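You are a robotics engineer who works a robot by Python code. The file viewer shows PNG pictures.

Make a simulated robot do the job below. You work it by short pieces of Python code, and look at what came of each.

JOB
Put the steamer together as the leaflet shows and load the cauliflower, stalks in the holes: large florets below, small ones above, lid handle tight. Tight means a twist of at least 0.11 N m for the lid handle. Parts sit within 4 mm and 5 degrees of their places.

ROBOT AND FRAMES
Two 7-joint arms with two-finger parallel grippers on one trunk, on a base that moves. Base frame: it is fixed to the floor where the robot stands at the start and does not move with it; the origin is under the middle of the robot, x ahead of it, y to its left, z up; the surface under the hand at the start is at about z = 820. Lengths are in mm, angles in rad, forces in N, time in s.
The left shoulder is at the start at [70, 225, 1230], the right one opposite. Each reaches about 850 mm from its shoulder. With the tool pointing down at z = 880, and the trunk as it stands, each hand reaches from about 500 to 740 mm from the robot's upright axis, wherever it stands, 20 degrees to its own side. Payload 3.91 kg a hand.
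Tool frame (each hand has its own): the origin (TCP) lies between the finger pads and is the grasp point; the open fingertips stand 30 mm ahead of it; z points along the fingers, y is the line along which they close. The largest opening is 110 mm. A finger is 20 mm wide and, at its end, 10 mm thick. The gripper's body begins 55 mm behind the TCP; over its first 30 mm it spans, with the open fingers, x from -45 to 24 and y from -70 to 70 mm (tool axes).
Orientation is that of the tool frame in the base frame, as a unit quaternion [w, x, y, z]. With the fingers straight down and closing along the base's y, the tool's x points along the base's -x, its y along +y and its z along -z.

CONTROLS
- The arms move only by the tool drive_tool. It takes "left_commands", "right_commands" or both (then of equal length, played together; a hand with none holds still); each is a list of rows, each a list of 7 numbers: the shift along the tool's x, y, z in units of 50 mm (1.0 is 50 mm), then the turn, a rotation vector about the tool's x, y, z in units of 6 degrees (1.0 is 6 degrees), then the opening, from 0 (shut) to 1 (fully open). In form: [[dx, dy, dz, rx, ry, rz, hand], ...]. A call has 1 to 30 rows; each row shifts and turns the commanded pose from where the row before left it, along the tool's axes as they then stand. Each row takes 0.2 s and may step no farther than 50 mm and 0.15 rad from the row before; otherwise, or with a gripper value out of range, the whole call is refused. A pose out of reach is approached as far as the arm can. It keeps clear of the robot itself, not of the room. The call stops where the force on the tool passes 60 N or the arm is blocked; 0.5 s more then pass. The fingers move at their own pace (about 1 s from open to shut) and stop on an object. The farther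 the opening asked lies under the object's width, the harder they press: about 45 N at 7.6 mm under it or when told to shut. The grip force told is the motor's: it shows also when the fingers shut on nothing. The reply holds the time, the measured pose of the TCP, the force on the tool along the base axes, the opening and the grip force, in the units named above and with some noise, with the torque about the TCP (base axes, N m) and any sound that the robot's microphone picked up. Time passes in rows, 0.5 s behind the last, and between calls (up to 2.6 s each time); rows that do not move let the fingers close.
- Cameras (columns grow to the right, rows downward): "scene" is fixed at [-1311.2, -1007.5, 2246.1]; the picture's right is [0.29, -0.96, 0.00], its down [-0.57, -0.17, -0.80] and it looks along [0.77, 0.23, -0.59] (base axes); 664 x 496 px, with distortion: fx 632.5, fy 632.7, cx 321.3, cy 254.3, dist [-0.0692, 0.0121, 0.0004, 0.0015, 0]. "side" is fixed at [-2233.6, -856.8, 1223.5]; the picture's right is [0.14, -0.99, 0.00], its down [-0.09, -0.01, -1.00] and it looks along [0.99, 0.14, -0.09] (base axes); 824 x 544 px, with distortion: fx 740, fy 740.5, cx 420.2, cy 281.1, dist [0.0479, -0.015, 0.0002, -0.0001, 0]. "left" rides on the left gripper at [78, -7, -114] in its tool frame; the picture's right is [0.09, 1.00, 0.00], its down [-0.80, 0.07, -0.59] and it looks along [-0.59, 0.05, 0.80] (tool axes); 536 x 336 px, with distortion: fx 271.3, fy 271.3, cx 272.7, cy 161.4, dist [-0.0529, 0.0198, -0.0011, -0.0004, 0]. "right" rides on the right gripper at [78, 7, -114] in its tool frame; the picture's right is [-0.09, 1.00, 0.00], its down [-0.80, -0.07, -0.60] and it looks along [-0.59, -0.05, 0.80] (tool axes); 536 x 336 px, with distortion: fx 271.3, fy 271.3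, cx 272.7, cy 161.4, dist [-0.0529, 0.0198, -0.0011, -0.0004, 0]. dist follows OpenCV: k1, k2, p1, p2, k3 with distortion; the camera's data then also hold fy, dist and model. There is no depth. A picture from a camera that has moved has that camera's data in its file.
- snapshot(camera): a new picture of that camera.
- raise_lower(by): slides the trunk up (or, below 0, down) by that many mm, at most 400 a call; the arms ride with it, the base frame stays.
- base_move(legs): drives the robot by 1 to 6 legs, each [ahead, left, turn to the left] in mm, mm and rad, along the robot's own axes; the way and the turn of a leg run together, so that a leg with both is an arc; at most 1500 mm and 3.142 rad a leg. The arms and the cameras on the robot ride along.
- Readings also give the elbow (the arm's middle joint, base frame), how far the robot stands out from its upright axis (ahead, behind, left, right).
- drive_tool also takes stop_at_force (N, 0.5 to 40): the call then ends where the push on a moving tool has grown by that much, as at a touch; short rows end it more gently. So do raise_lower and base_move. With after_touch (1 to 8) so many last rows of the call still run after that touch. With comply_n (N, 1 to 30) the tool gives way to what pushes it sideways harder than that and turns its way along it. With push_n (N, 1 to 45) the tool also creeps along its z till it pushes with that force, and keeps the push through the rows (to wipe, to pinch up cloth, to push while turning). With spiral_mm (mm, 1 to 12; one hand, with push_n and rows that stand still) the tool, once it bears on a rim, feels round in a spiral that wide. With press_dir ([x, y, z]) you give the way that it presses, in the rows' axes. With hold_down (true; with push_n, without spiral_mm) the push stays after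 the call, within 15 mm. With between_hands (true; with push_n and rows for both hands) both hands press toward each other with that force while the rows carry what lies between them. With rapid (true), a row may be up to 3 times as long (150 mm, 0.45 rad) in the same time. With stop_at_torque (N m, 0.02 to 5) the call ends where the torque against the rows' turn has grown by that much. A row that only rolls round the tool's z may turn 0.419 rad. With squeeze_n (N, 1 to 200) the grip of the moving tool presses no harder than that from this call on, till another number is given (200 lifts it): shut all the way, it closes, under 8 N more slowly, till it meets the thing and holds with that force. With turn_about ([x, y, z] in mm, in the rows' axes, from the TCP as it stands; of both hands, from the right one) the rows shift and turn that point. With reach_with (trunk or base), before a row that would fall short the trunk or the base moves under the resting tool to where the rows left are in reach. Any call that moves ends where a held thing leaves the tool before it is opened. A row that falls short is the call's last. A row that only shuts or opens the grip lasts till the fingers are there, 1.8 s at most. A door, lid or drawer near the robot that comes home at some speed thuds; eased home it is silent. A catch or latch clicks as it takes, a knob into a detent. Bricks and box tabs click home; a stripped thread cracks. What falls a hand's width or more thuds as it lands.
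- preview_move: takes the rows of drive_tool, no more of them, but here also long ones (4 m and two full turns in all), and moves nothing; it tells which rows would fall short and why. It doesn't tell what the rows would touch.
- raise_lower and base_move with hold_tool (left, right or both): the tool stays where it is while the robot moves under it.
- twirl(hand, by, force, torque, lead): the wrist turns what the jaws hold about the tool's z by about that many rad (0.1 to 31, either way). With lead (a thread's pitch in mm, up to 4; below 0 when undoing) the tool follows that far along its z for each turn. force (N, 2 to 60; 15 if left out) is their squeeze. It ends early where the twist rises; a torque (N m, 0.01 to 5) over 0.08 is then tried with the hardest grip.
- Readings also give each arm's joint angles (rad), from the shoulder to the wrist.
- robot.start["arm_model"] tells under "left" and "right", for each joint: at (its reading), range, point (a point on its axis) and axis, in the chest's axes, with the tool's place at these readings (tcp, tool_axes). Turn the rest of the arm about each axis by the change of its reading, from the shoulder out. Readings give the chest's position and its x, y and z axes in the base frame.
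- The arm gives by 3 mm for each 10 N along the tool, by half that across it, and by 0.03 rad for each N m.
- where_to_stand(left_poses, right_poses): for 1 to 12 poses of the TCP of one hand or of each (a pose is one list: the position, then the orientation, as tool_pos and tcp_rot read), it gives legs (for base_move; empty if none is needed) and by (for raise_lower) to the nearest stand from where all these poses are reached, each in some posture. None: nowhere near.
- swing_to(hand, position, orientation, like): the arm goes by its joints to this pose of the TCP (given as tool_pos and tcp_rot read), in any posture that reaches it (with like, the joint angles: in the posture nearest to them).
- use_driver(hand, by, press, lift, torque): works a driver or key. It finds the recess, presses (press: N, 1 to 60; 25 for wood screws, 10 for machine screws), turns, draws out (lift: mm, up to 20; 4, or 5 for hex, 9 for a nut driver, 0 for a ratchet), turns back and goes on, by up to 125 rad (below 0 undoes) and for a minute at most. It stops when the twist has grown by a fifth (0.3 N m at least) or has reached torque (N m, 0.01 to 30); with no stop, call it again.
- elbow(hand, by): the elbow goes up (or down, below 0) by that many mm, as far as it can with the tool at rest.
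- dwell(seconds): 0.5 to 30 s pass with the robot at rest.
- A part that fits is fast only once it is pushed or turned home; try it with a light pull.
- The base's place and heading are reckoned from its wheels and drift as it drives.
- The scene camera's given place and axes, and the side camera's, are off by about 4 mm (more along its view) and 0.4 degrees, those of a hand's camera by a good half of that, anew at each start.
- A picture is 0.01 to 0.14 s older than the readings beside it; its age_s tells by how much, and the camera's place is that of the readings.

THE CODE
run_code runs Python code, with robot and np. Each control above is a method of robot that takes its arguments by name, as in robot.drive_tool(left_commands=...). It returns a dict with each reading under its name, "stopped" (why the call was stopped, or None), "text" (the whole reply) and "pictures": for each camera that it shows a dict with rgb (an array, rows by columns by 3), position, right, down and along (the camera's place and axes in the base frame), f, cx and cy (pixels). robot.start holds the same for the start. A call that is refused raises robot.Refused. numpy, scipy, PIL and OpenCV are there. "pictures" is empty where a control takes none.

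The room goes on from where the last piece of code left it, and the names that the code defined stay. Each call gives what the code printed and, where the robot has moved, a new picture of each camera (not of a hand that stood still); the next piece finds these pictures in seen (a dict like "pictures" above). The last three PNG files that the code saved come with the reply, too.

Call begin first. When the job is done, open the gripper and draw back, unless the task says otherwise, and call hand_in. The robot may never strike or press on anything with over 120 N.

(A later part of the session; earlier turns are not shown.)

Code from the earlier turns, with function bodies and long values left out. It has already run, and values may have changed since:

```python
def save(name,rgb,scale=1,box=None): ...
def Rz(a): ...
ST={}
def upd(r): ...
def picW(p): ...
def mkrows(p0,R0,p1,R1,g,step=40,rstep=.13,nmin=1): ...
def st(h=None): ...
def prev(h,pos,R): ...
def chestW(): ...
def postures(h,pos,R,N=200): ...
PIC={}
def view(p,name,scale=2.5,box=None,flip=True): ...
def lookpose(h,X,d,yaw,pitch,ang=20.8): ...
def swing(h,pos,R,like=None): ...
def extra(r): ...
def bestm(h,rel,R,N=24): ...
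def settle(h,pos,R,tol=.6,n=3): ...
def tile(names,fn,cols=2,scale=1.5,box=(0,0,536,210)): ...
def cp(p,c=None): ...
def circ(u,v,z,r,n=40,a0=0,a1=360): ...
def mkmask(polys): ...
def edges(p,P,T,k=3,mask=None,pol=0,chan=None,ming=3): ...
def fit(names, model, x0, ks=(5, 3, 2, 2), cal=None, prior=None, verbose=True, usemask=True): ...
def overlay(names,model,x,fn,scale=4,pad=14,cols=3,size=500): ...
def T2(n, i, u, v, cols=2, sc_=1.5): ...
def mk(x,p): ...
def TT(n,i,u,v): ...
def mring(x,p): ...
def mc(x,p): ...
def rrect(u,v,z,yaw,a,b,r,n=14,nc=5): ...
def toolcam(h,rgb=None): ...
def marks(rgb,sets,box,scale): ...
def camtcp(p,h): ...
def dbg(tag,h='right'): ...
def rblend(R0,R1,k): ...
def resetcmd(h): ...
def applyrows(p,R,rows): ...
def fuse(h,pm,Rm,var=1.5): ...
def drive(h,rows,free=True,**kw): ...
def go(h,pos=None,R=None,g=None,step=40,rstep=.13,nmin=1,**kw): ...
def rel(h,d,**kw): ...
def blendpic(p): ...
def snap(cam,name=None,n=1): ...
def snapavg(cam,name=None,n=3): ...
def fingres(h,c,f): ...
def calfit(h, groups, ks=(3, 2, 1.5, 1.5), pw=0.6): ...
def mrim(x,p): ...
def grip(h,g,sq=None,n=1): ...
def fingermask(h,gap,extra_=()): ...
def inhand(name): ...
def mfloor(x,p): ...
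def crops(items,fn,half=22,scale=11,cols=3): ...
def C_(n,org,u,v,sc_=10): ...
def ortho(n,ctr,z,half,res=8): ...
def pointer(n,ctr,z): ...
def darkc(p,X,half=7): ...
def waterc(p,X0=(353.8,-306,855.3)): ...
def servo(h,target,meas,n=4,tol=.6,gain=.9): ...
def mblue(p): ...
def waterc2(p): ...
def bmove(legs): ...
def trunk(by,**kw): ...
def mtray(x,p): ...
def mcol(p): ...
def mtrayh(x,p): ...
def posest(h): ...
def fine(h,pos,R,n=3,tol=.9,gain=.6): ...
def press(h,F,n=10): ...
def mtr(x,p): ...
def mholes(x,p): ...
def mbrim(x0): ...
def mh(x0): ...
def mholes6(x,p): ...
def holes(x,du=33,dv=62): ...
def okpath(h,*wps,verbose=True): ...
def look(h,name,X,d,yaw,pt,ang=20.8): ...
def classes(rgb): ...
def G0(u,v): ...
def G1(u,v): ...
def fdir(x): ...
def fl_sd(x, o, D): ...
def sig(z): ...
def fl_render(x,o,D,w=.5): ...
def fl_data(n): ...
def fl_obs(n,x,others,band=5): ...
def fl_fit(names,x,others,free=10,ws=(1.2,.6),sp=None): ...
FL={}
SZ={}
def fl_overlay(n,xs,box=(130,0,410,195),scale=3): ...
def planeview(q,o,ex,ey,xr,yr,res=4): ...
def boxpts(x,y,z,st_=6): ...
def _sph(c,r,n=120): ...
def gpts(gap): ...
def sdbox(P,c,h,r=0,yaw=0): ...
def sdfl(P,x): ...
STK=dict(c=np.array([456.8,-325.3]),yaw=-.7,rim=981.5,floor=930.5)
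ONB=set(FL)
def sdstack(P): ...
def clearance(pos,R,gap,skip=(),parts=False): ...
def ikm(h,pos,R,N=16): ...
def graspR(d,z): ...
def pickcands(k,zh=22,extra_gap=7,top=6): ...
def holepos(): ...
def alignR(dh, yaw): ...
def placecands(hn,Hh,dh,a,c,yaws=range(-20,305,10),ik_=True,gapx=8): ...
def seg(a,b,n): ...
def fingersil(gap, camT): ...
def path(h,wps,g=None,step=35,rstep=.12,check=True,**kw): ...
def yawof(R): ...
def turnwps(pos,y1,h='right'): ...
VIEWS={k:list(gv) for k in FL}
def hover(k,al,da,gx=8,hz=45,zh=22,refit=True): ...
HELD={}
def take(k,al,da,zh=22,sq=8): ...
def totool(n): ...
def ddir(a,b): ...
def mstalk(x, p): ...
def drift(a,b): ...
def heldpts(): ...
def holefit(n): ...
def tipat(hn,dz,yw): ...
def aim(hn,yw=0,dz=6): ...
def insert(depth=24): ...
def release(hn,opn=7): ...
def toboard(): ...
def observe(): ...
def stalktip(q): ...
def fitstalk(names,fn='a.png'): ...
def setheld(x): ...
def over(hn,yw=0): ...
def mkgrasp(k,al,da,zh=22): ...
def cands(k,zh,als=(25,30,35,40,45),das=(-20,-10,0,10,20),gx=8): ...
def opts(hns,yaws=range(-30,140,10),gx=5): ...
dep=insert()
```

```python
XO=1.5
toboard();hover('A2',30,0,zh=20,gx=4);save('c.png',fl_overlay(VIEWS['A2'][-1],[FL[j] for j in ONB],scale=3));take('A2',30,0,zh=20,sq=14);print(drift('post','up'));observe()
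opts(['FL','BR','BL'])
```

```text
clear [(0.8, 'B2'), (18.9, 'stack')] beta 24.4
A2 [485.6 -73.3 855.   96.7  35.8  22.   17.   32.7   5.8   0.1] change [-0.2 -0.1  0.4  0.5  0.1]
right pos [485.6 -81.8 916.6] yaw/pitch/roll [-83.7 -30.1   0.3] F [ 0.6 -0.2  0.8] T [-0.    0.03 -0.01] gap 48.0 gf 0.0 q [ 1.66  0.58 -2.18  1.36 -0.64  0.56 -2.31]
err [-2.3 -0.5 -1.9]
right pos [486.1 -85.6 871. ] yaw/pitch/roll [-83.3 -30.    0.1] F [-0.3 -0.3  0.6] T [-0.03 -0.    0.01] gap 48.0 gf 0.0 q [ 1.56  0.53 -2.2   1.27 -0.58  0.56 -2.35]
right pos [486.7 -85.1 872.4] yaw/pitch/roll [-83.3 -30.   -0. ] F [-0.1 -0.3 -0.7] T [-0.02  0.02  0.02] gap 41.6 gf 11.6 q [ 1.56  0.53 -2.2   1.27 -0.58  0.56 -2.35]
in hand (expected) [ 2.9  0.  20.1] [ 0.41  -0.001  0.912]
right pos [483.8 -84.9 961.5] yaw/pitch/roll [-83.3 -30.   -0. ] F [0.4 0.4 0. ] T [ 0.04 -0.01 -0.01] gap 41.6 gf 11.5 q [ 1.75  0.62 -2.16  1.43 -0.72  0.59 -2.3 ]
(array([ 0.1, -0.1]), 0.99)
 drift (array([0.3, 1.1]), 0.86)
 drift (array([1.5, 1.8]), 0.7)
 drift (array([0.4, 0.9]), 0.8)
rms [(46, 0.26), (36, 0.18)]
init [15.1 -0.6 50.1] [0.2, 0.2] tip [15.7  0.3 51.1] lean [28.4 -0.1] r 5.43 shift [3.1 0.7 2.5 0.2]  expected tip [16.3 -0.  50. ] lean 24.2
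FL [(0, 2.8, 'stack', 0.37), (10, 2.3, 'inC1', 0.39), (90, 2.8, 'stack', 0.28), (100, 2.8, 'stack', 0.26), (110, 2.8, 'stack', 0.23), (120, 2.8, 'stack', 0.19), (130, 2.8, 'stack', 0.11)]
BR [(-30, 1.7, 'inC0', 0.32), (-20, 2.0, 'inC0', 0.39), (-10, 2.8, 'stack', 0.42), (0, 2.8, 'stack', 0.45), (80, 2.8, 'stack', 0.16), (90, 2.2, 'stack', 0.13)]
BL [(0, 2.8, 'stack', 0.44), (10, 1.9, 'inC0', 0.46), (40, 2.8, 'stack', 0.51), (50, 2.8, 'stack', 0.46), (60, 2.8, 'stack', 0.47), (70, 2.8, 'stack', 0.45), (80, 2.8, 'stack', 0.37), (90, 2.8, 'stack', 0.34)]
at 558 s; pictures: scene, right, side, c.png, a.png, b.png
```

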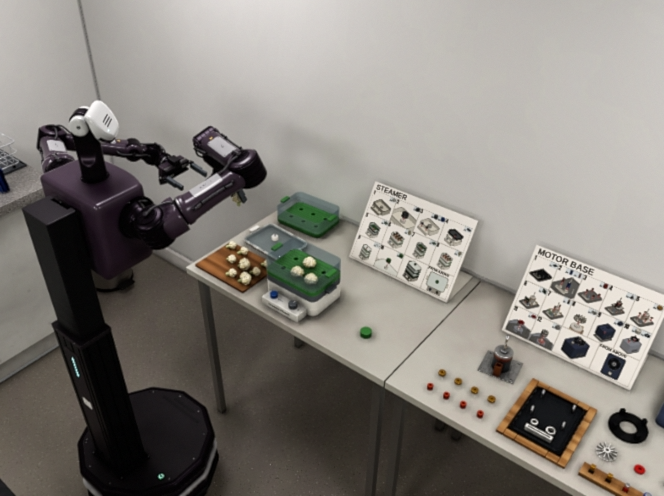

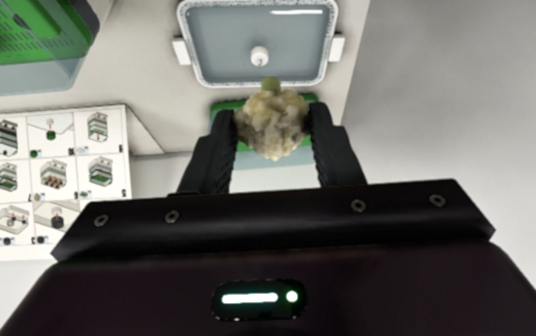

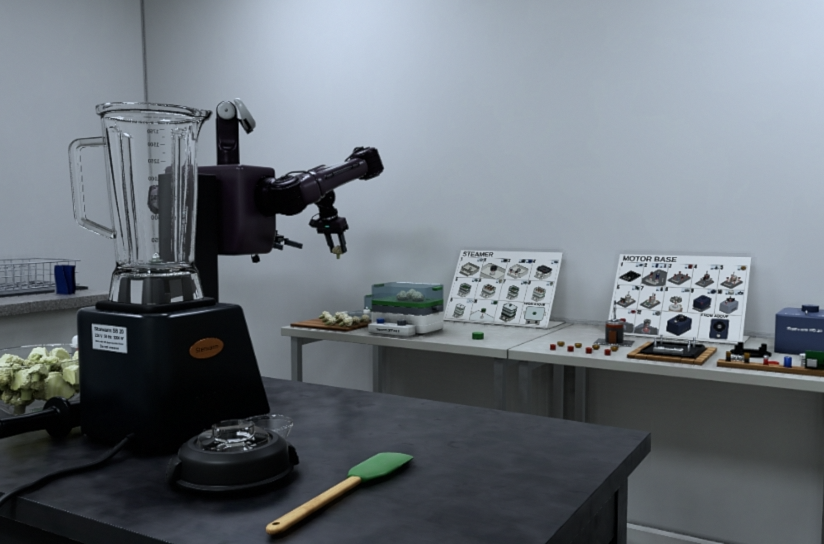

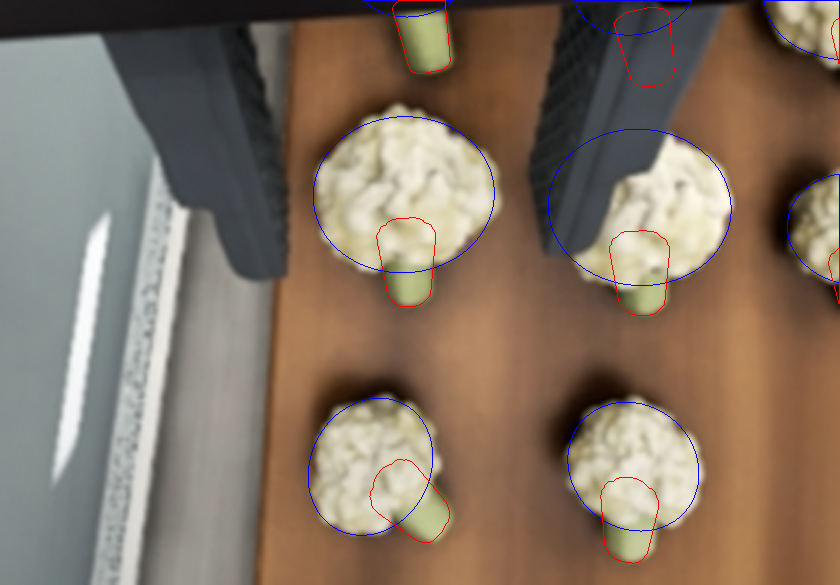

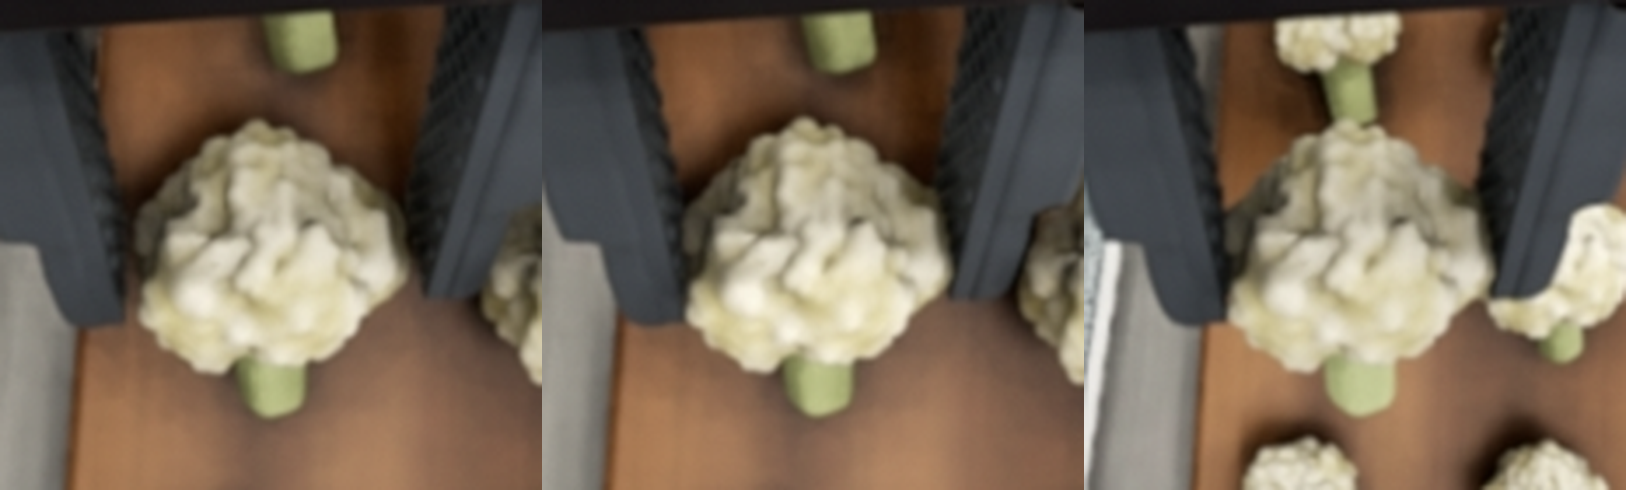

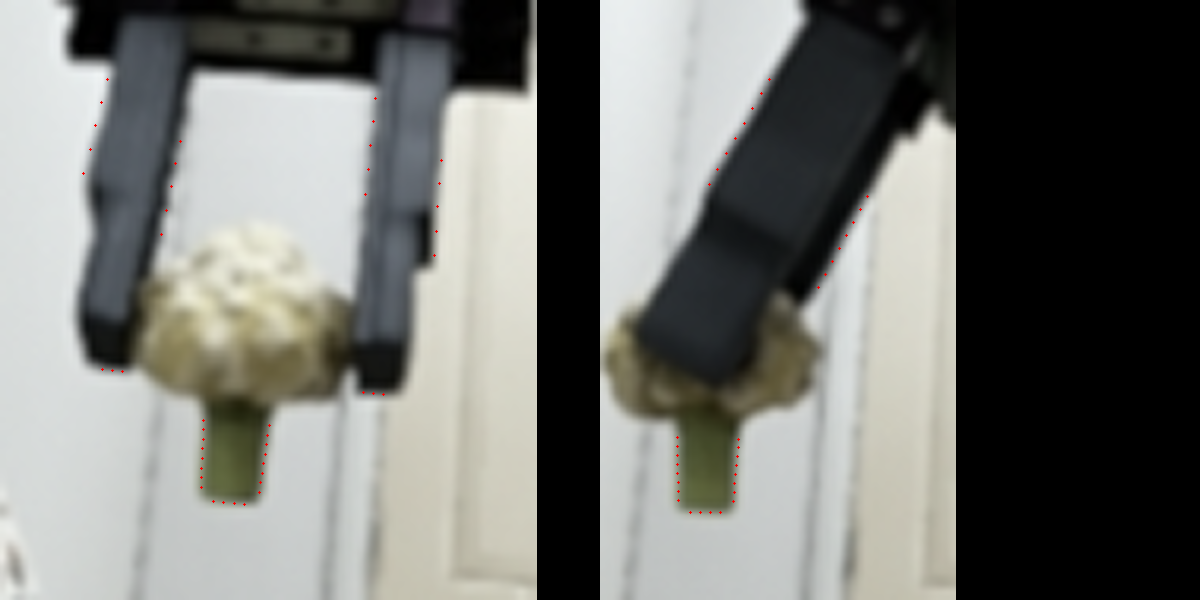

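```python
STK['c']=np.array([455.9,-327.2])
over('BR',-5);aim('BR',-5);dep=insert()
if dep>15: release('BR',5)
cands('B2',20,als=(25,28,30,33,35),das=(-10,0,10,20),gx=6)
```

```text
obr->ov [ 0.3 -0. ] 0.94
clear at seat [(2.1, 'stack'), (17.5, 'stack')]
rms [(20, 0.39)]
 basket [ 455.2 -326.7] tip [ 487.4 -388.8  935.4] err [ 0.  -0.3] drift (array([-0.,  0.]), 0.94)
  >> stopped in row 24 (right hand): the force on the tool changed by as much as was asked; the commanded pose now lies on the row's line, as far along as the tool got
right pos [ 479.4 -389.7  965. ] yaw/pitch/roll [-5.1 28.4  0.2] F [-0.4  0.  -1.1] T [-0.03  0.01  0.  ] gap 41.6 gf 12.0 q [ 1.71  1.31 -2.03  1.68 -0.79 -0.2   1.96]
tip depth 17.8 drift (array([-0.2,  0.4]), 0.88)
after release drift (array([0.5, 0.1]), 0.97)
right pos [ 479.2 -389.9  965. ] yaw/pitch/roll [-5.2 28.3  0. ] F [ 0.1 -0.1 -0.6] T [-0.02  0.01 -0.03] gap 47.3 gf 0.1 q [ 1.71  1.31 -2.03  1.68 -0.79 -0.2   1.96]
   B2 (33, 0, 23, (5.9, 'C2'), (11.2, 'stack')) [0.45, 0.49]
   B2 (30, 0, 26, (5.9, 'C2'), (19.9, 'stack')) [0.44, 0.51]
   B2 (28, 0, 28, (5.9, 'C2'), (24.4, 'stack')) [0.46, 0.5]
   B2 (28, -10, 29, (2.9, 'board'), (22.5, 'stack')) [0.35, 0.42]
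at 575 s; pictures: scene, right, side, a.png
```

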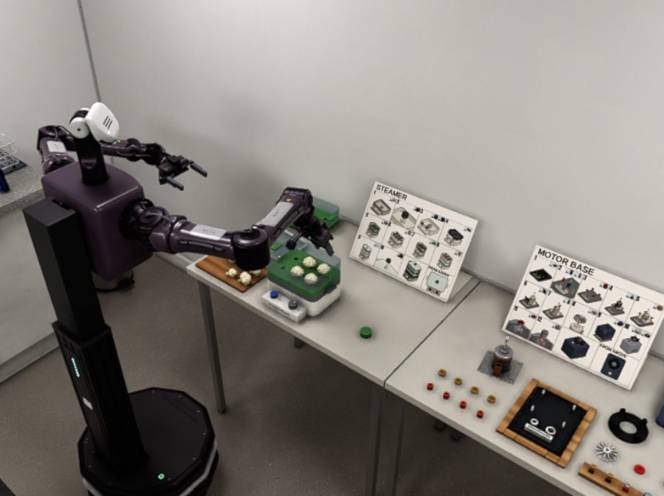

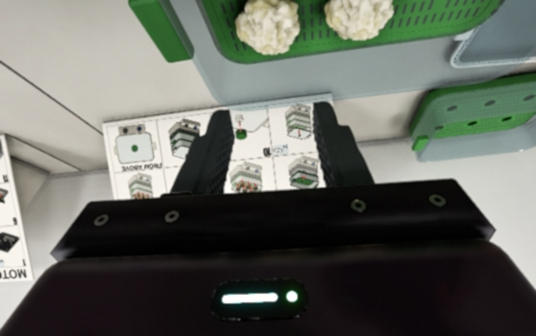

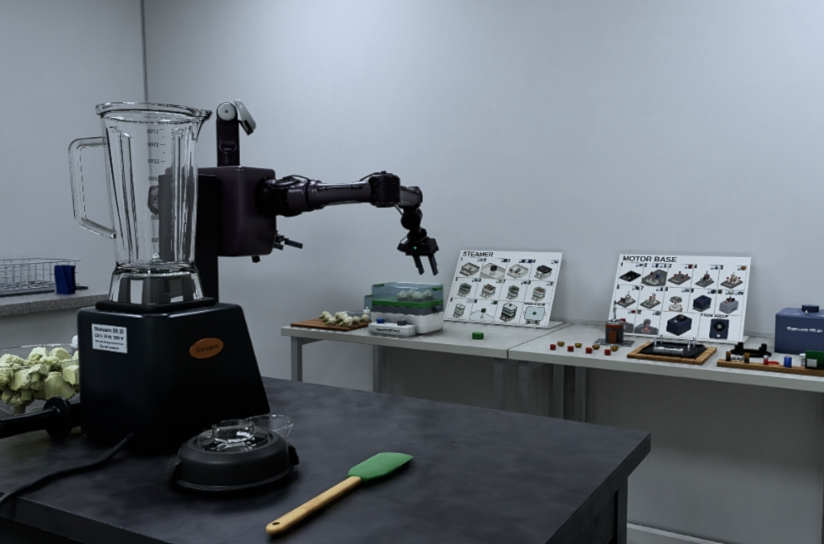

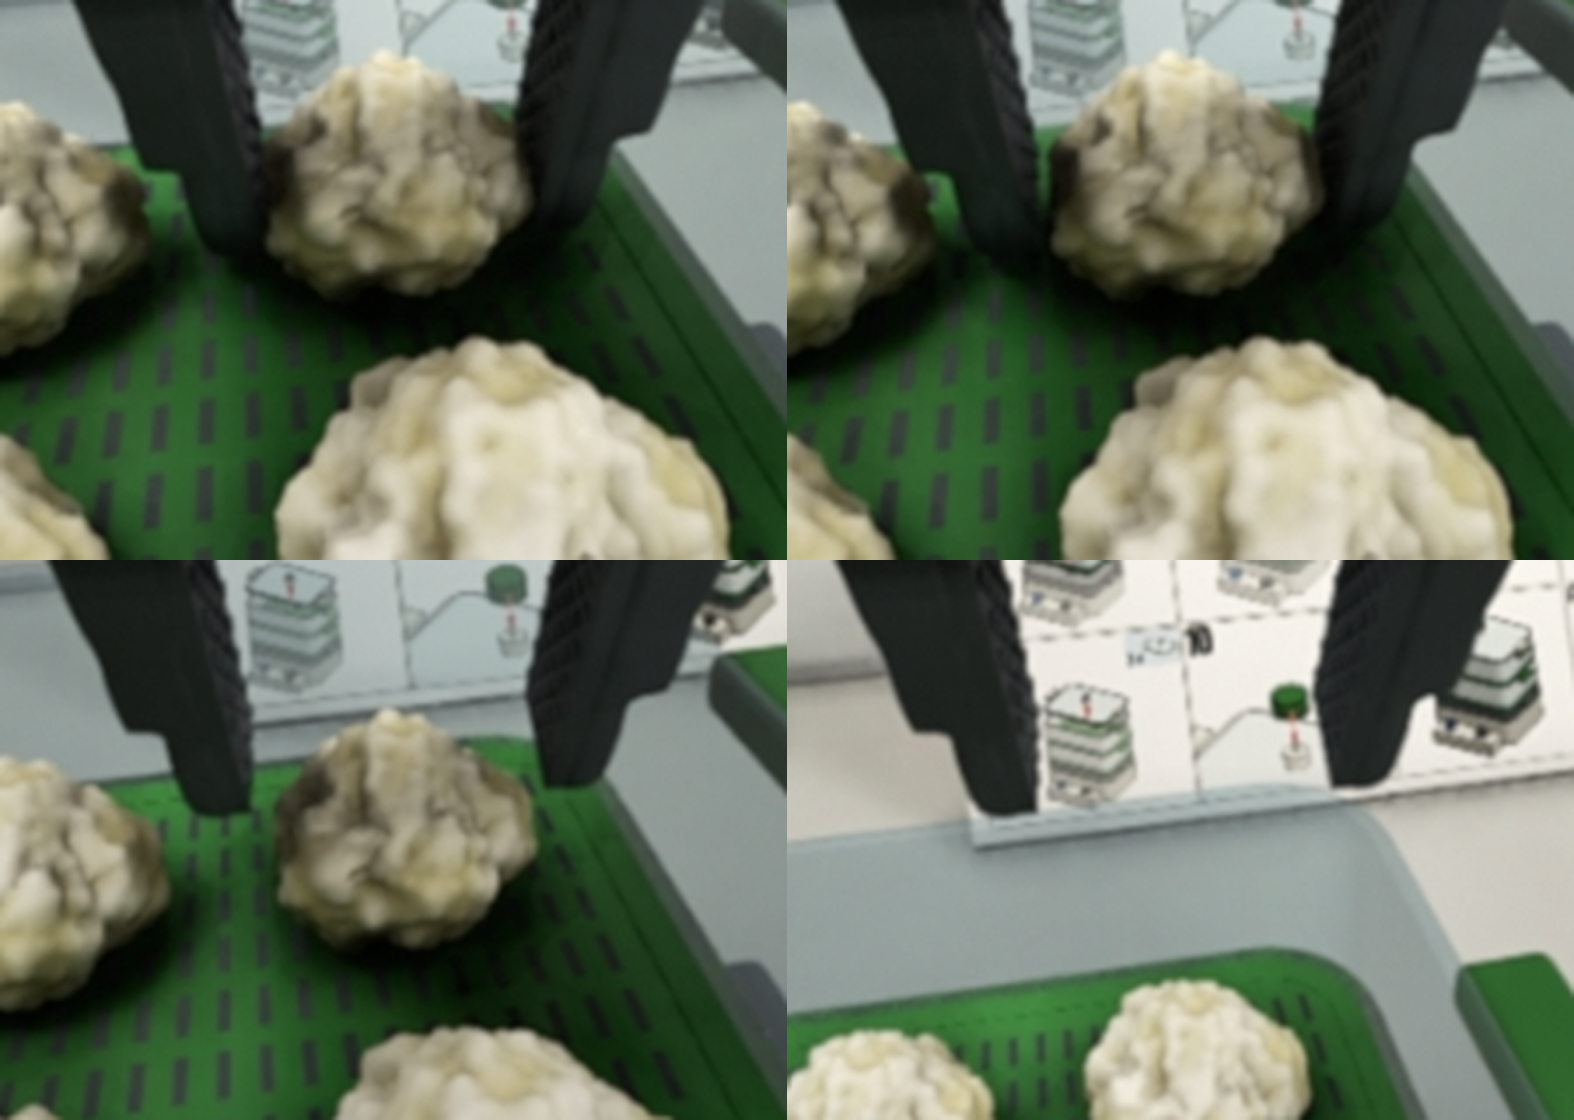

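```python
toboard();hover('B2',32,0,zh=20,gx=7);take('B2',32,0,zh=20,sq=14);print(drift('post','up'));observe()
opts(['FL','BL'],range(-10,100,5))
```

```text
clear [(5.4, 'C2'), (14.0, 'stack')] beta 23.8
B2 [427.7 -72.2 854.5 106.   35.   22.1  17.6  32.5   5.9   0.1] change [ 0.  -0.2  0.5  0.4  0.7]
right pos [431.5 -86.5 916.1] yaw/pitch/roll [-74.1 -32.    0.1] F [ 0.  -0.1 -0.4] T [ 0.01 -0.03  0.03] gap 51.1 gf 0.1 q [ 1.68  0.67 -2.19  1.53 -0.67  0.56 -2.45]
err [-0.2  0.3 -0.1]
right pos [430.8 -83.9 870.2] yaw/pitch/roll [-73.6 -32.    0.2] F [-0.5 -1.  -0.3] T [-0.01 -0.01 -0.02] gap 51.1 gf 0.1 q [ 1.58  0.62 -2.21  1.44 -0.61  0.55 -2.49]
right pos [430.8 -83.9 871.2] yaw/pitch/roll [-73.8 -31.9  -0.1] F [0.2 0.8 1.8] T [ 0.06 -0.01 -0.02] gap 42.0 gf 11.4 q [ 1.58  0.62 -2.21  1.44 -0.61  0.55 -2.49]
in hand (expected) [ 2.1 -0.  19.5] [0.391 0.002 0.921]
right pos [431.5 -84.9 959.3] yaw/pitch/roll [-73.9 -31.9  -0.1] F [-0.  -0.7 -0.7] T [ 0.01 -0.02 -0.02] gap 42.0 gf 11.2 q [ 1.77  0.71 -2.17  1.6  -0.75  0.59 -2.44]
(array([0., 0.]), 1.0)
 drift (array([0.4, 1.4]), 0.85)
 drift (array([1.5, 1.9]), 0.69)
 drift (array([0.7, 0.5]), 0.79)
rms [(46, 0.33), (36, 0.18)]
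init [13.1 -0.2 49.8] [0.6, 0.6] tip [15.3  0.7 50.9] lean [26.2  0.7] r 5.47 shift [3.4 1.7 3.7 0.9]  expected tip [14.8  0.1 49.4] lean 23.0
FL [(-5, 2.3, 'stack', 0.29), (0, 2.3, 'stack', 0.35), (5, 2.3, 'stack', 0.36), (10, 2.0, 'inC1', 0.36), (85, 2.3, 'stack', 0.31), (90, 2.3, 'stack', 0.32), (95, 2.3, 'stack', 0.29)]
BL [(-5, 2.3, 'stack', 0.36), (0, 2.3, 'stack', 0.42), (5, 2.3, 'stack', 0.42), (10, 1.6, 'inC0', 0.43), (35, 1.6, 'inC0', 0.49), (40, 2.3, 'stack', 0.47), (45, 2.3, 'stack', 0.45), (50, 2.3, 'stack', 0.48), (55, 2.3, 'stack', 0.44), (60, 2.3, 'stack', 0.44), (65, 2.3, 'stack', 0.42), (70, 2.3, 'stack', 0.43), (75, 2.3, 'stack', 0.39), (80, 2.3, 'stack', 0.38), (85, 2.3, 'stack', 0.38), (90, 2.3, 'stack', 0.33), (95, 2.0, 'stack', 0.29)]
at 608 s; pictures: scene, right, side, a.png, b.png
```

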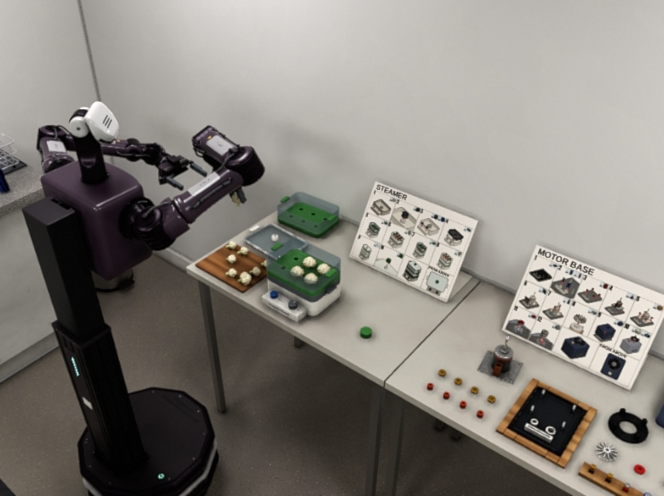

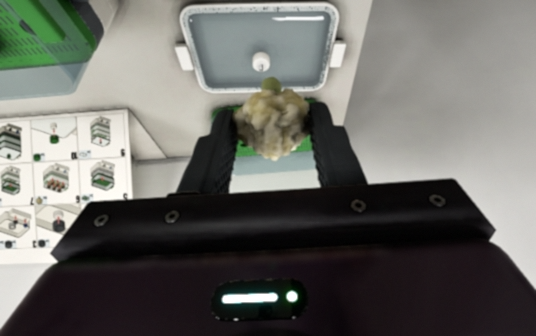

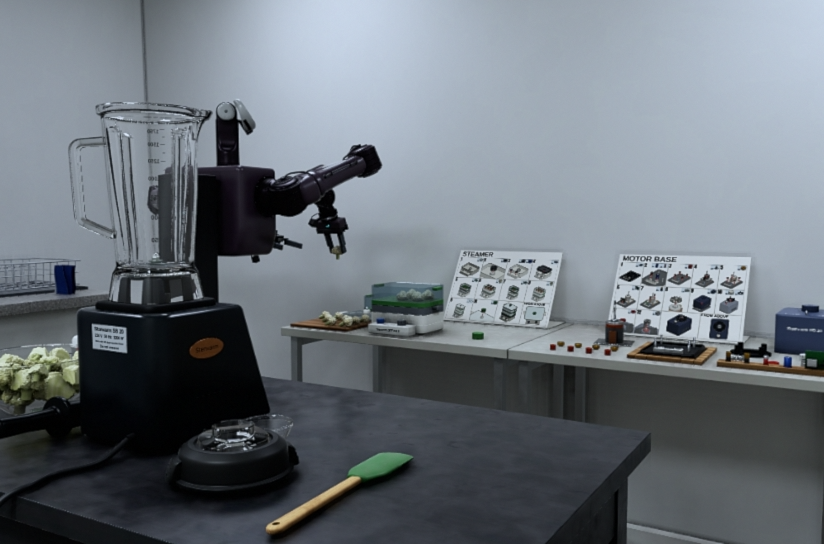

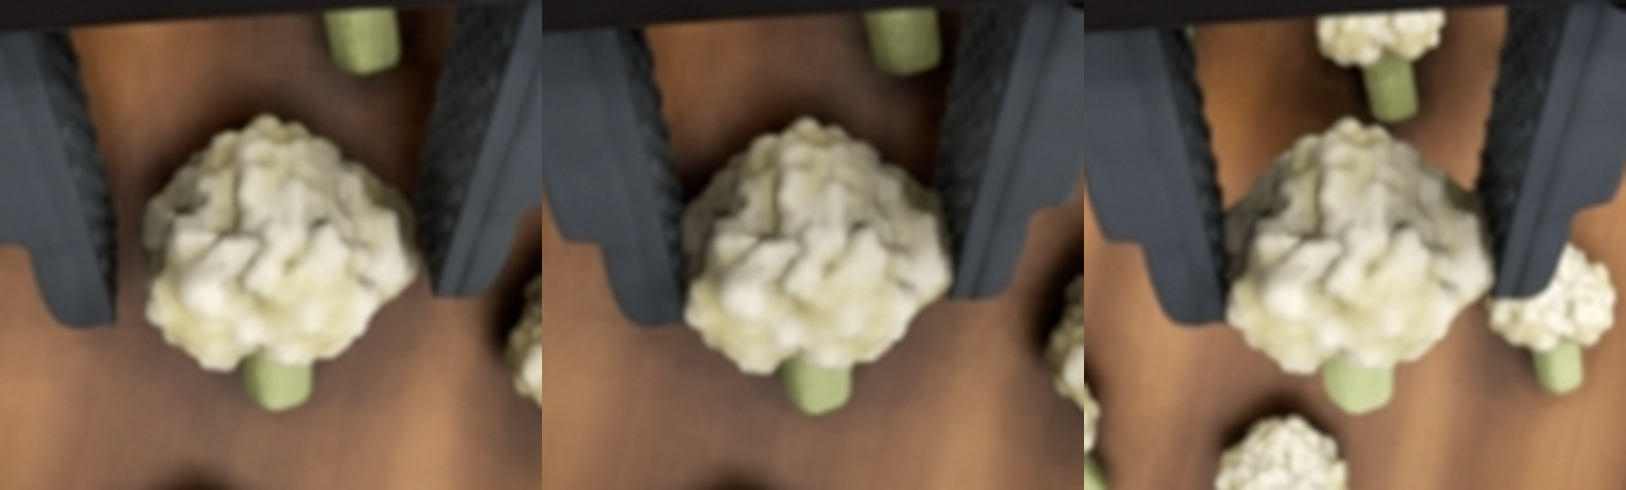

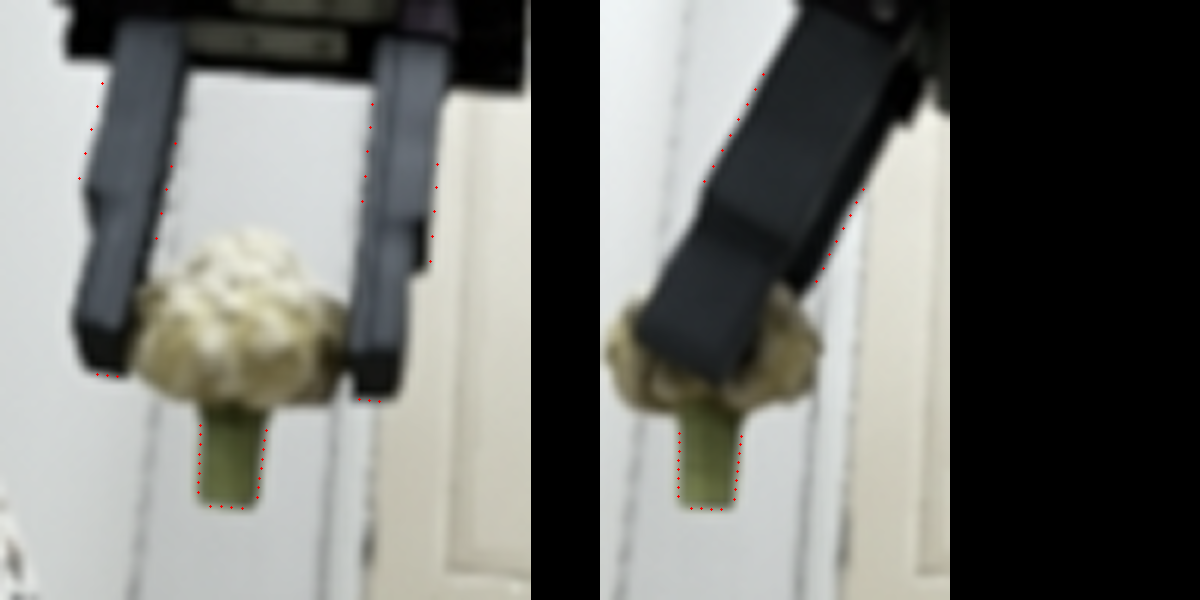

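```python
over('BL',0);aim('BL',0);dep=insert()
if dep>15: release('BL',5)
```

```text
obr->ov [-0.2 -0. ] 0.97
clear at seat [(1.6, 'stack'), (18.9, 'stack')]
rms [(8, 0.08)]
 basket [ 454.  -327.1] tip [ 488.5 -264.9  938.2] err [-0.7 -0.7] drift (array([-0.4,  0. ]), 0.94)
  >> stopped in row 24 (right hand): the force on the tool changed by as much as was asked; the commanded pose now lies on the row's line, as far along as the tool got
right pos [ 481.9 -265.5  964.5] yaw/pitch/roll [-0.1 26.2 -0.6] F [-0.3  0.4 -0.1] T [-0.01  0.02 -0.01] gap 42.0 gf 11.6 q [ 1.83  1.06 -2.14  1.82 -0.86 -0.26  2.25]
tip depth 18.4 drift (array([-0.3,  0.2]), 0.93)
after release drift (array([ 1. , -0.7]), 0.97)
right pos [ 484.2 -265.8  966. ] yaw/pitch/roll [-0.2 26.1 -0.7] F [ 0.1 -0.7  0.3] T [ 0.01 -0.01 -0.02] gap 47.1 gf 0.1 q [ 1.83  1.06 -2.14  1.82 -0.86 -0.26  2.25]
at 624 s; pictures: scene, right, side, a.png
```

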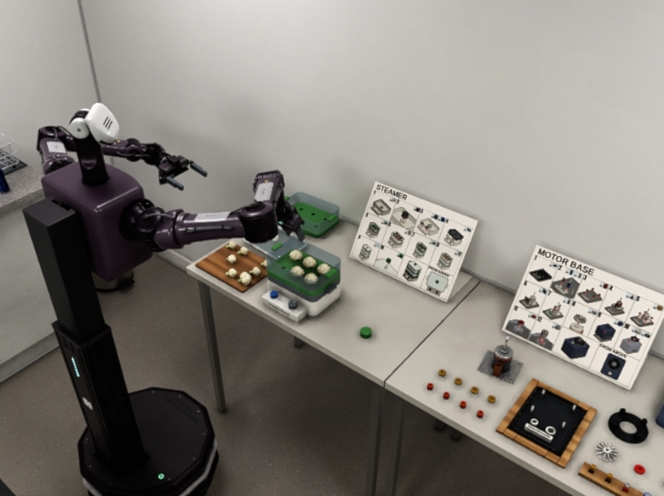

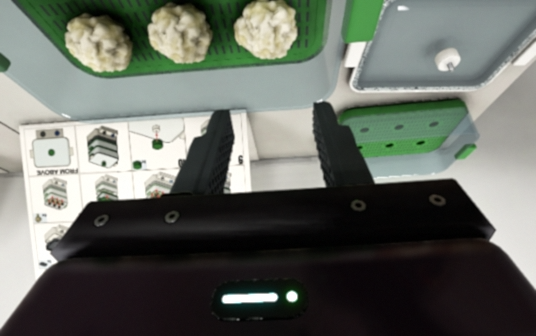

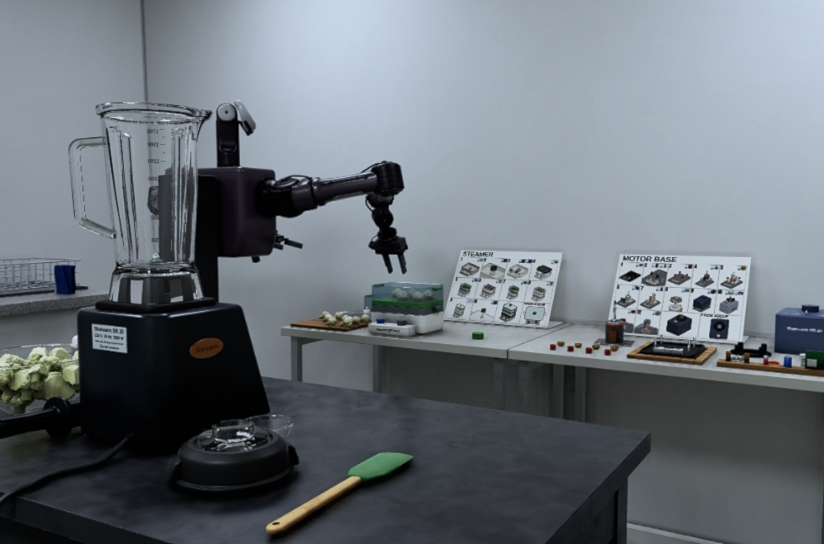

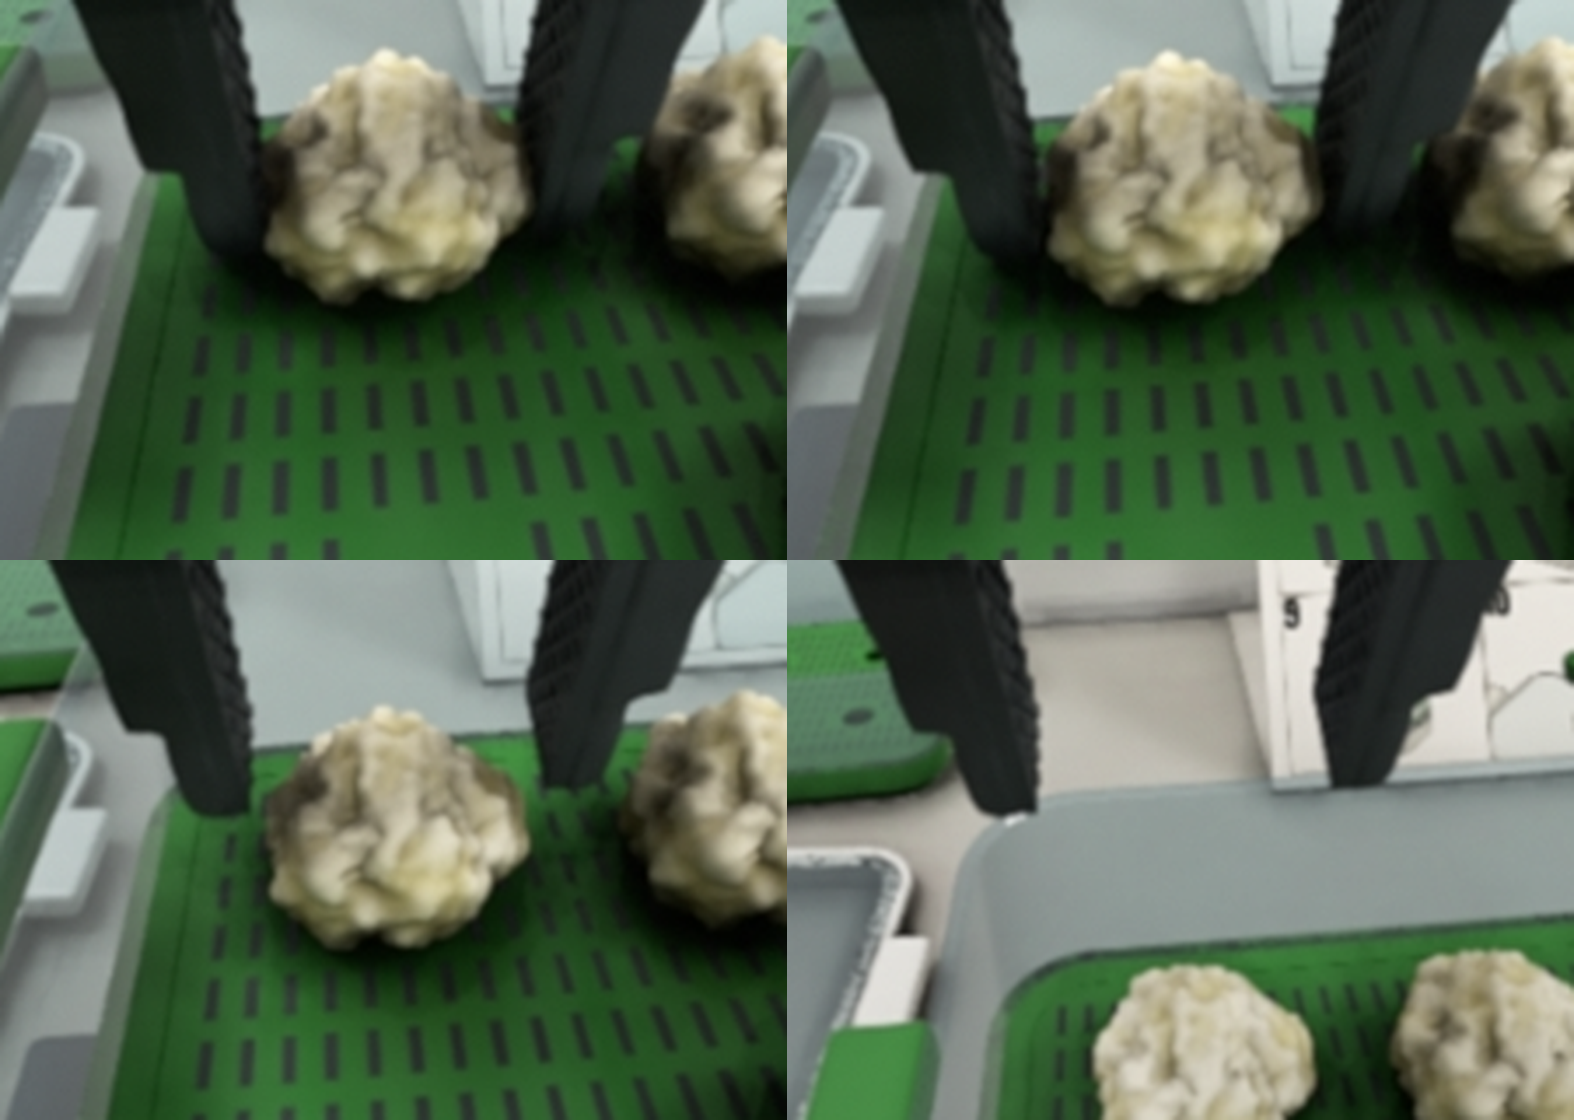

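```python
def putdown(k,dest,az):
    x=FL[k];Rg=HELD['R0'];R=Rz(np.radians(az-x[3]))@Rg;H=np.array([*dest,x[2]]);pos=H-R@HELD['H']
    print('clear',clearance(pos,R,ST['right_finger_gap']+10))
    path('right',[(pos+[0,0,75],R),(pos+[0,0,18],R)],step=20,rstep=.1);snap('right','pd0',2);print('drift',drift('up','pd0'))
    r=rel('right',(0,0,-20),step=1.2,stop_at_force=2);t,Rt=posest('right');Hn=t+Rt@HELD['H'];print('head at',Hn.round(1),'was z',x[2].round(1))
    grip('right',(ST['right_finger_gap']+12)/110);upd(robot.dwell(seconds=.8));HELD['k']=None
    rel('right',(0,0,20),step=6);rel('right',(0,0,35),step=20)
    FL[k]=np.array([*Hn[:2],x[2],az,*x[4:]]);ONB.add(k);n='pd_%s_%d'%(k,len(PIC));snap('right',n,3);VIEWS[k]=[n]
    save('b.png',fl_overlay(n,[FL[j] for j in ONB],scale=4))
XO=1.0
toboard();hover('C3',10,0,zh=19,gx=8);take('C3',10,0,zh=19,sq=14);print(drift('post','up'))
putdown('C3',(378,25),92)
```

```text
clear [(7.7, 'B3'), (22.4, 'stack')] beta 42.5
C3 [ 370.2 -130.2  855.3  124.6   37.2   22.3   16.6   32.4    6.1    0.1] change [ 0.2 -0.1 -0.1 -0.  -0.3]
right pos [ 373.8 -134.9  918.1] yaw/pitch/roll [-55.1 -10.   -0.1] F [ 0.3 -1.1  0.3] T [-0.01 -0.03 -0.02] gap 53.0 gf 0.0 q [ 1.87  0.68 -2.3   1.84 -0.92  0.24 -2.66]
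err [1.2 0.2 2. ]
right pos [ 372.4 -133.9  873.3] yaw/pitch/roll [-55.2 -10.   -0.1] F [-0.4  0.1  0.4] T [-0.    0.01 -0.02] gap 53.0 gf 0.0 q [ 1.76  0.64 -2.32  1.76 -0.84  0.19 -2.68]
right pos [ 371.8 -133.1  873.2] yaw/pitch/roll [-55.2 -10.    0.4] F [ 0.7 -1.   1.9] T [ 0.    0.02 -0.02] gap 41.8 gf 11.6 q [ 1.76  0.64 -2.32  1.76 -0.84  0.19 -2.68]
in hand (expected) [ 0.6 -0.  18. ] [0.679 0.002 0.734]
right pos [ 371.2 -134.4  963.6] yaw/pitch/roll [-55.3 -10.    0.3] F [-0.2  0.2  0.3] T [-0.    0.01 -0.01] gap 41.8 gf 12.2 q [ 1.97  0.72 -2.26  1.89 -0.99  0.3  -2.64]
(array([0.1, 0. ]), 0.98)
clear [(5.4, 'B1'), (56.7, 'B1')]
drift (array([0.4, 0.2]), 0.94)
  >> stopped in row 16 (right hand): the force on the tool changed by as much as was asked; the commanded pose now lies on the row's line, as far along as the tool got
head at [377.6  25.3 855.8] was z 855.3
at 654 s; pictures: scene, right, side, a.png, b.png
```

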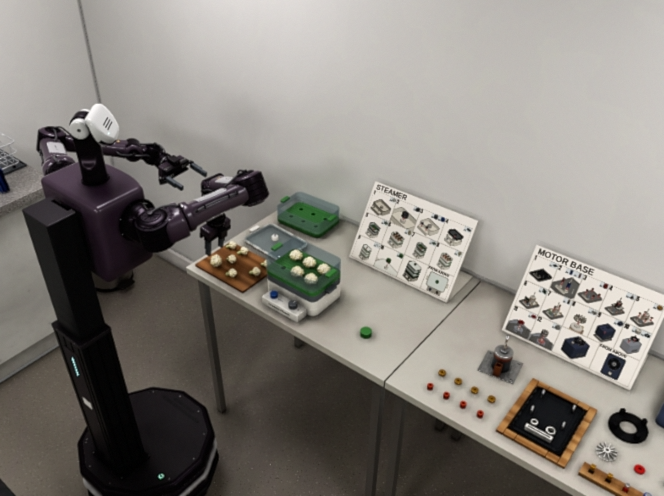

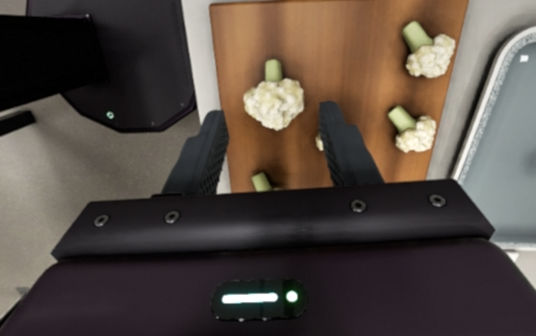

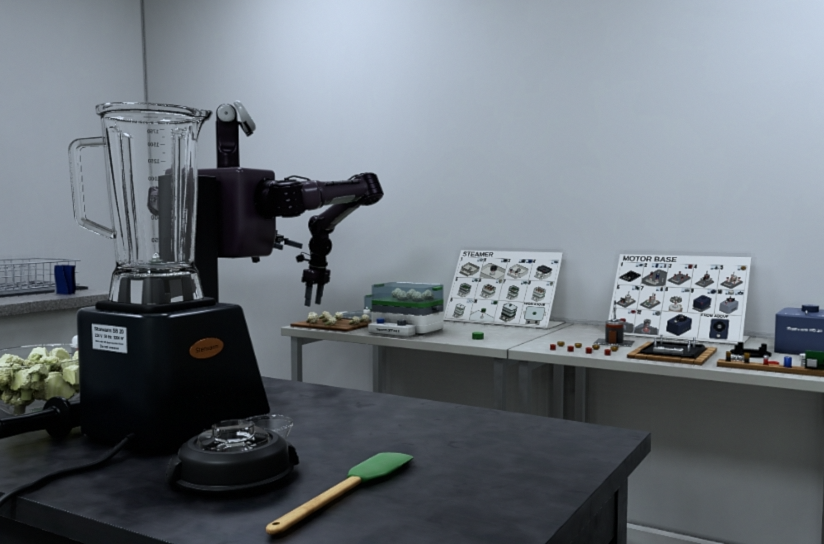

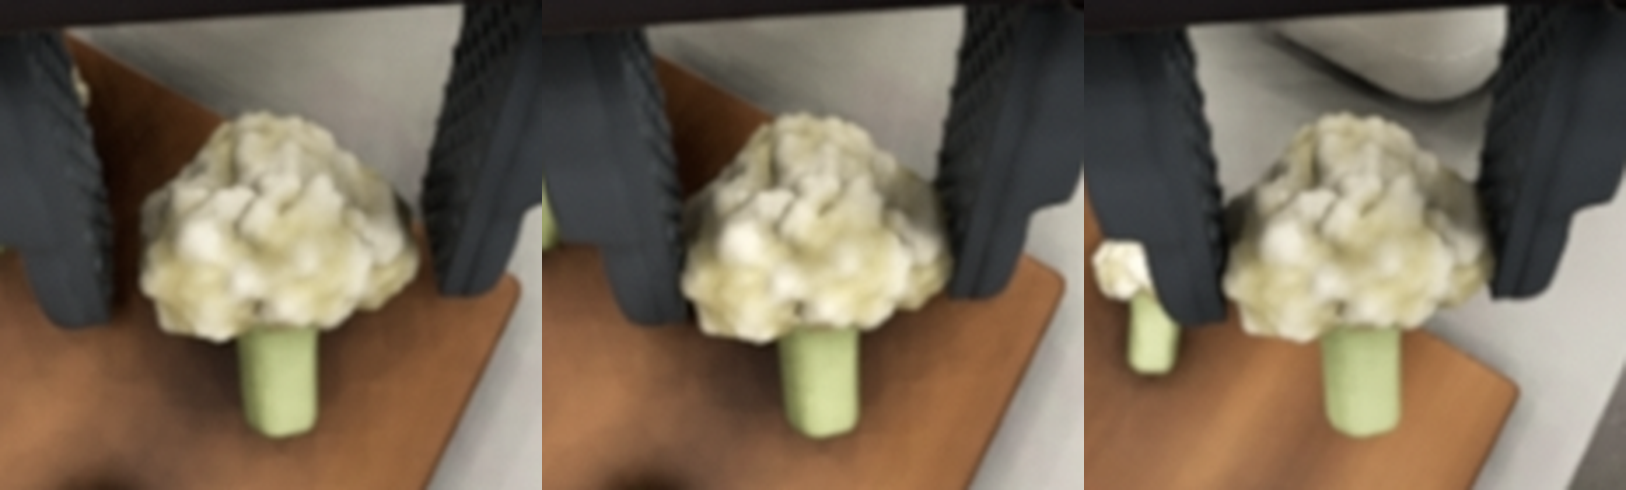

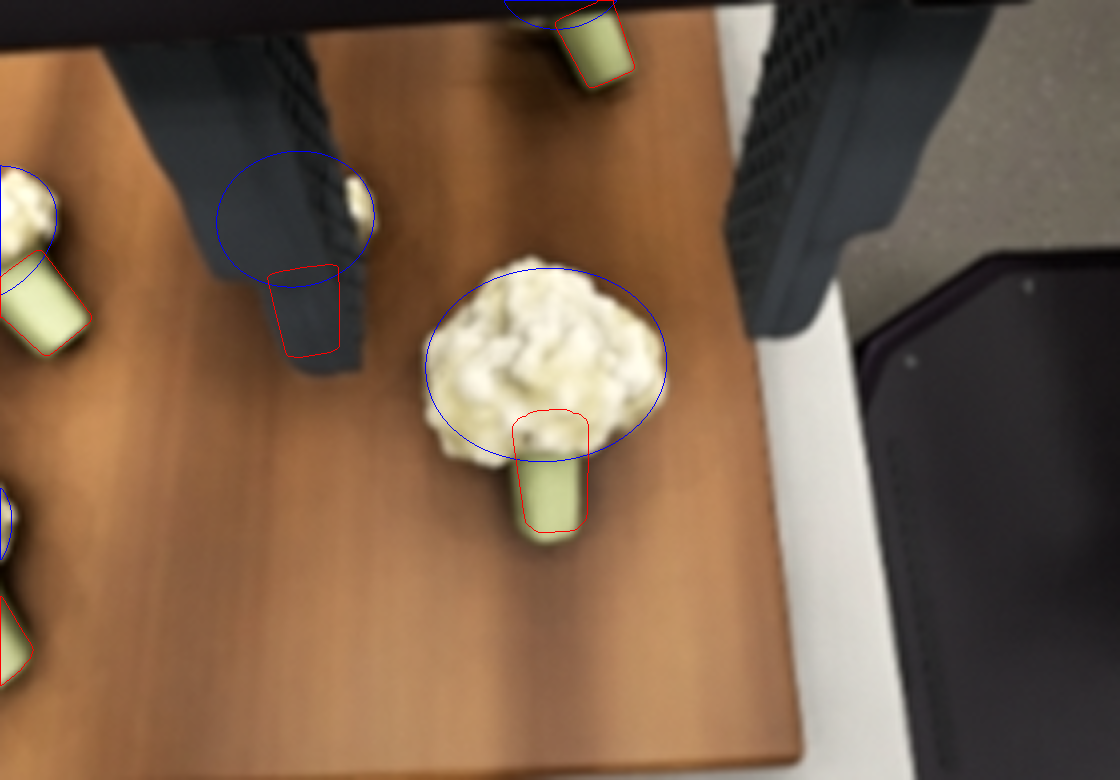

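```python
def hover(k,al,da,gx=8,hz=45,zh=22,direct=False):
    pos,R=mkgrasp(k,al,da,zh);gap=2*FL[k][5]+gx;print('clear',clearance(pos,R,gap,skip=(k,)),'beta',np.degrees(np.arccos(fdir(FL[k])@R[:,2])).round(1))
    hi=np.array([pos[0],np.clip(pos[1],-60,-10),1020])
    path('right',([] if direct else turnwps(hi,min(yawof(R),285)))+[(pos+[0,0,95],R),(pos+[0,0,hz],R)],g=gap/110)
    n='hv_%s_%d'%(k,len(PIC));snap('right',n,3);VIEWS[k].append(n)
    old=FL[k].copy();few=len(VIEWS[k])<5
    FL[k],e=fl_fit(VIEWS[k]+([] if few else[n]),FL[k],[FL[j] for j in ONB if j!=k],ws=(1.2,.6) if few else(.6,),free=5 if few else 10,sp=[8,8,.7,20,1.5,1,1,1,1,1] if few else None);print(k,FL[k].round(1),'change',(FL[k]-old)[:5].round(1))
    st('right');save('c.png',fl_overlay(n,[FL[j] for j in ONB],scale=3));return n
XO=2.0;FL['C3'][4]=34
hover('C3',42,0,zh=19.5,gx=8,direct=True);take('C3',42,0,zh=19.5,sq=14);print(drift('post','up'));observe()
opts(['FL'],range(-10,130,5))
```

```text
clear [(3.1, 'B1'), (15.1, 'C2')] beta 14.0
C3 [378.4  26.3 854.7  91.6  35.   22.3  16.6  32.4   6.1   0.1] change [ 0.8  1.  -0.6 -0.4  1. ]
right pos [378.   11.7 913.7] yaw/pitch/roll [-88.1 -41.9  -0.4] F [ 0.1 -0.3  0.3] T [ 0.04  0.02 -0.01] gap 53.7 gf 0.2 q [ 1.49  0.75 -2.    1.79 -0.5   0.26 -2.14]
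err [-2.2 -0.2  0.5]
right pos [378.9  12.4 868.5] yaw/pitch/roll [-88.5 -42.2  -0.3] F [-0.  -0.7 -0.2] T [ 0.   -0.01 -0.01] gap 53.7 gf 0.0 q [ 1.42  0.7  -2.05  1.7  -0.42  0.26 -2.19]
right pos [379.2  12.4 868.4] yaw/pitch/roll [-88.2 -41.8   0.2] F [0.1 0.1 2.8] T [ 0.05  0.01 -0.02] gap 41.6 gf 11.8 q [ 1.42  0.7  -2.05  1.7  -0.42  0.25 -2.19]
in hand (expected) [ 2.1 -0.  20.3] [0.223 0.004 0.975]
right pos [377.   11.9 958.1] yaw/pitch/roll [-88.2 -41.8   0.2] F [ 0.  -1.2 -0.6] T [-0.01  0.01  0.01] gap 41.6 gf 11.7 q [ 1.58  0.79 -1.98  1.88 -0.55  0.26 -2.08]
(array([ 0.1, -0. ]), 0.99)
 drift (array([0.3, 1.9]), 0.79)
 drift (array([1.2, 1.1]), 0.73)
 drift (array([0.4, 0.8]), 0.85)
rms [(46, 0.28), (36, 0.15)]
init [ 7.9 -0.7 51.1] [0.6, 0.6] tip [ 9.   0.1 52.6] lean [16.8 -0.3] r 5.47 shift [3.3 1.4 3.  0.6]  expected tip [ 9.3  0.1 51.9] lean 12.9
FL [(-10, 2.8, 'stack', 0.24), (-5, 2.8, 'stack', 0.28), (0, 2.8, 'stack', 0.28), (5, 2.8, 'stack', 0.28), (10, 2.4, 'inC1', 0.3), (30, 2.2, 'inC1', 0.29), (35, 2.8, 'stack', 0.31), (80, 2.1, 'stack', 0.27), (85, 2.8, 'stack', 0.22), (90, 2.8, 'stack', 0.25), (95, 2.8, 'stack', 0.19), (100, 2.8, 'stack', 0.2), (105, 2.8, 'stack', 0.22), (110, 2.8, 'stack', 0.2), (115, 2.8, 'stack', 0.22), (120, 2.8, 'stack', 0.2), (125, 2.8, 'stack', 0.18)]
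at 677 s; pictures: scene, right, side, c.png, a.png, b.png
```

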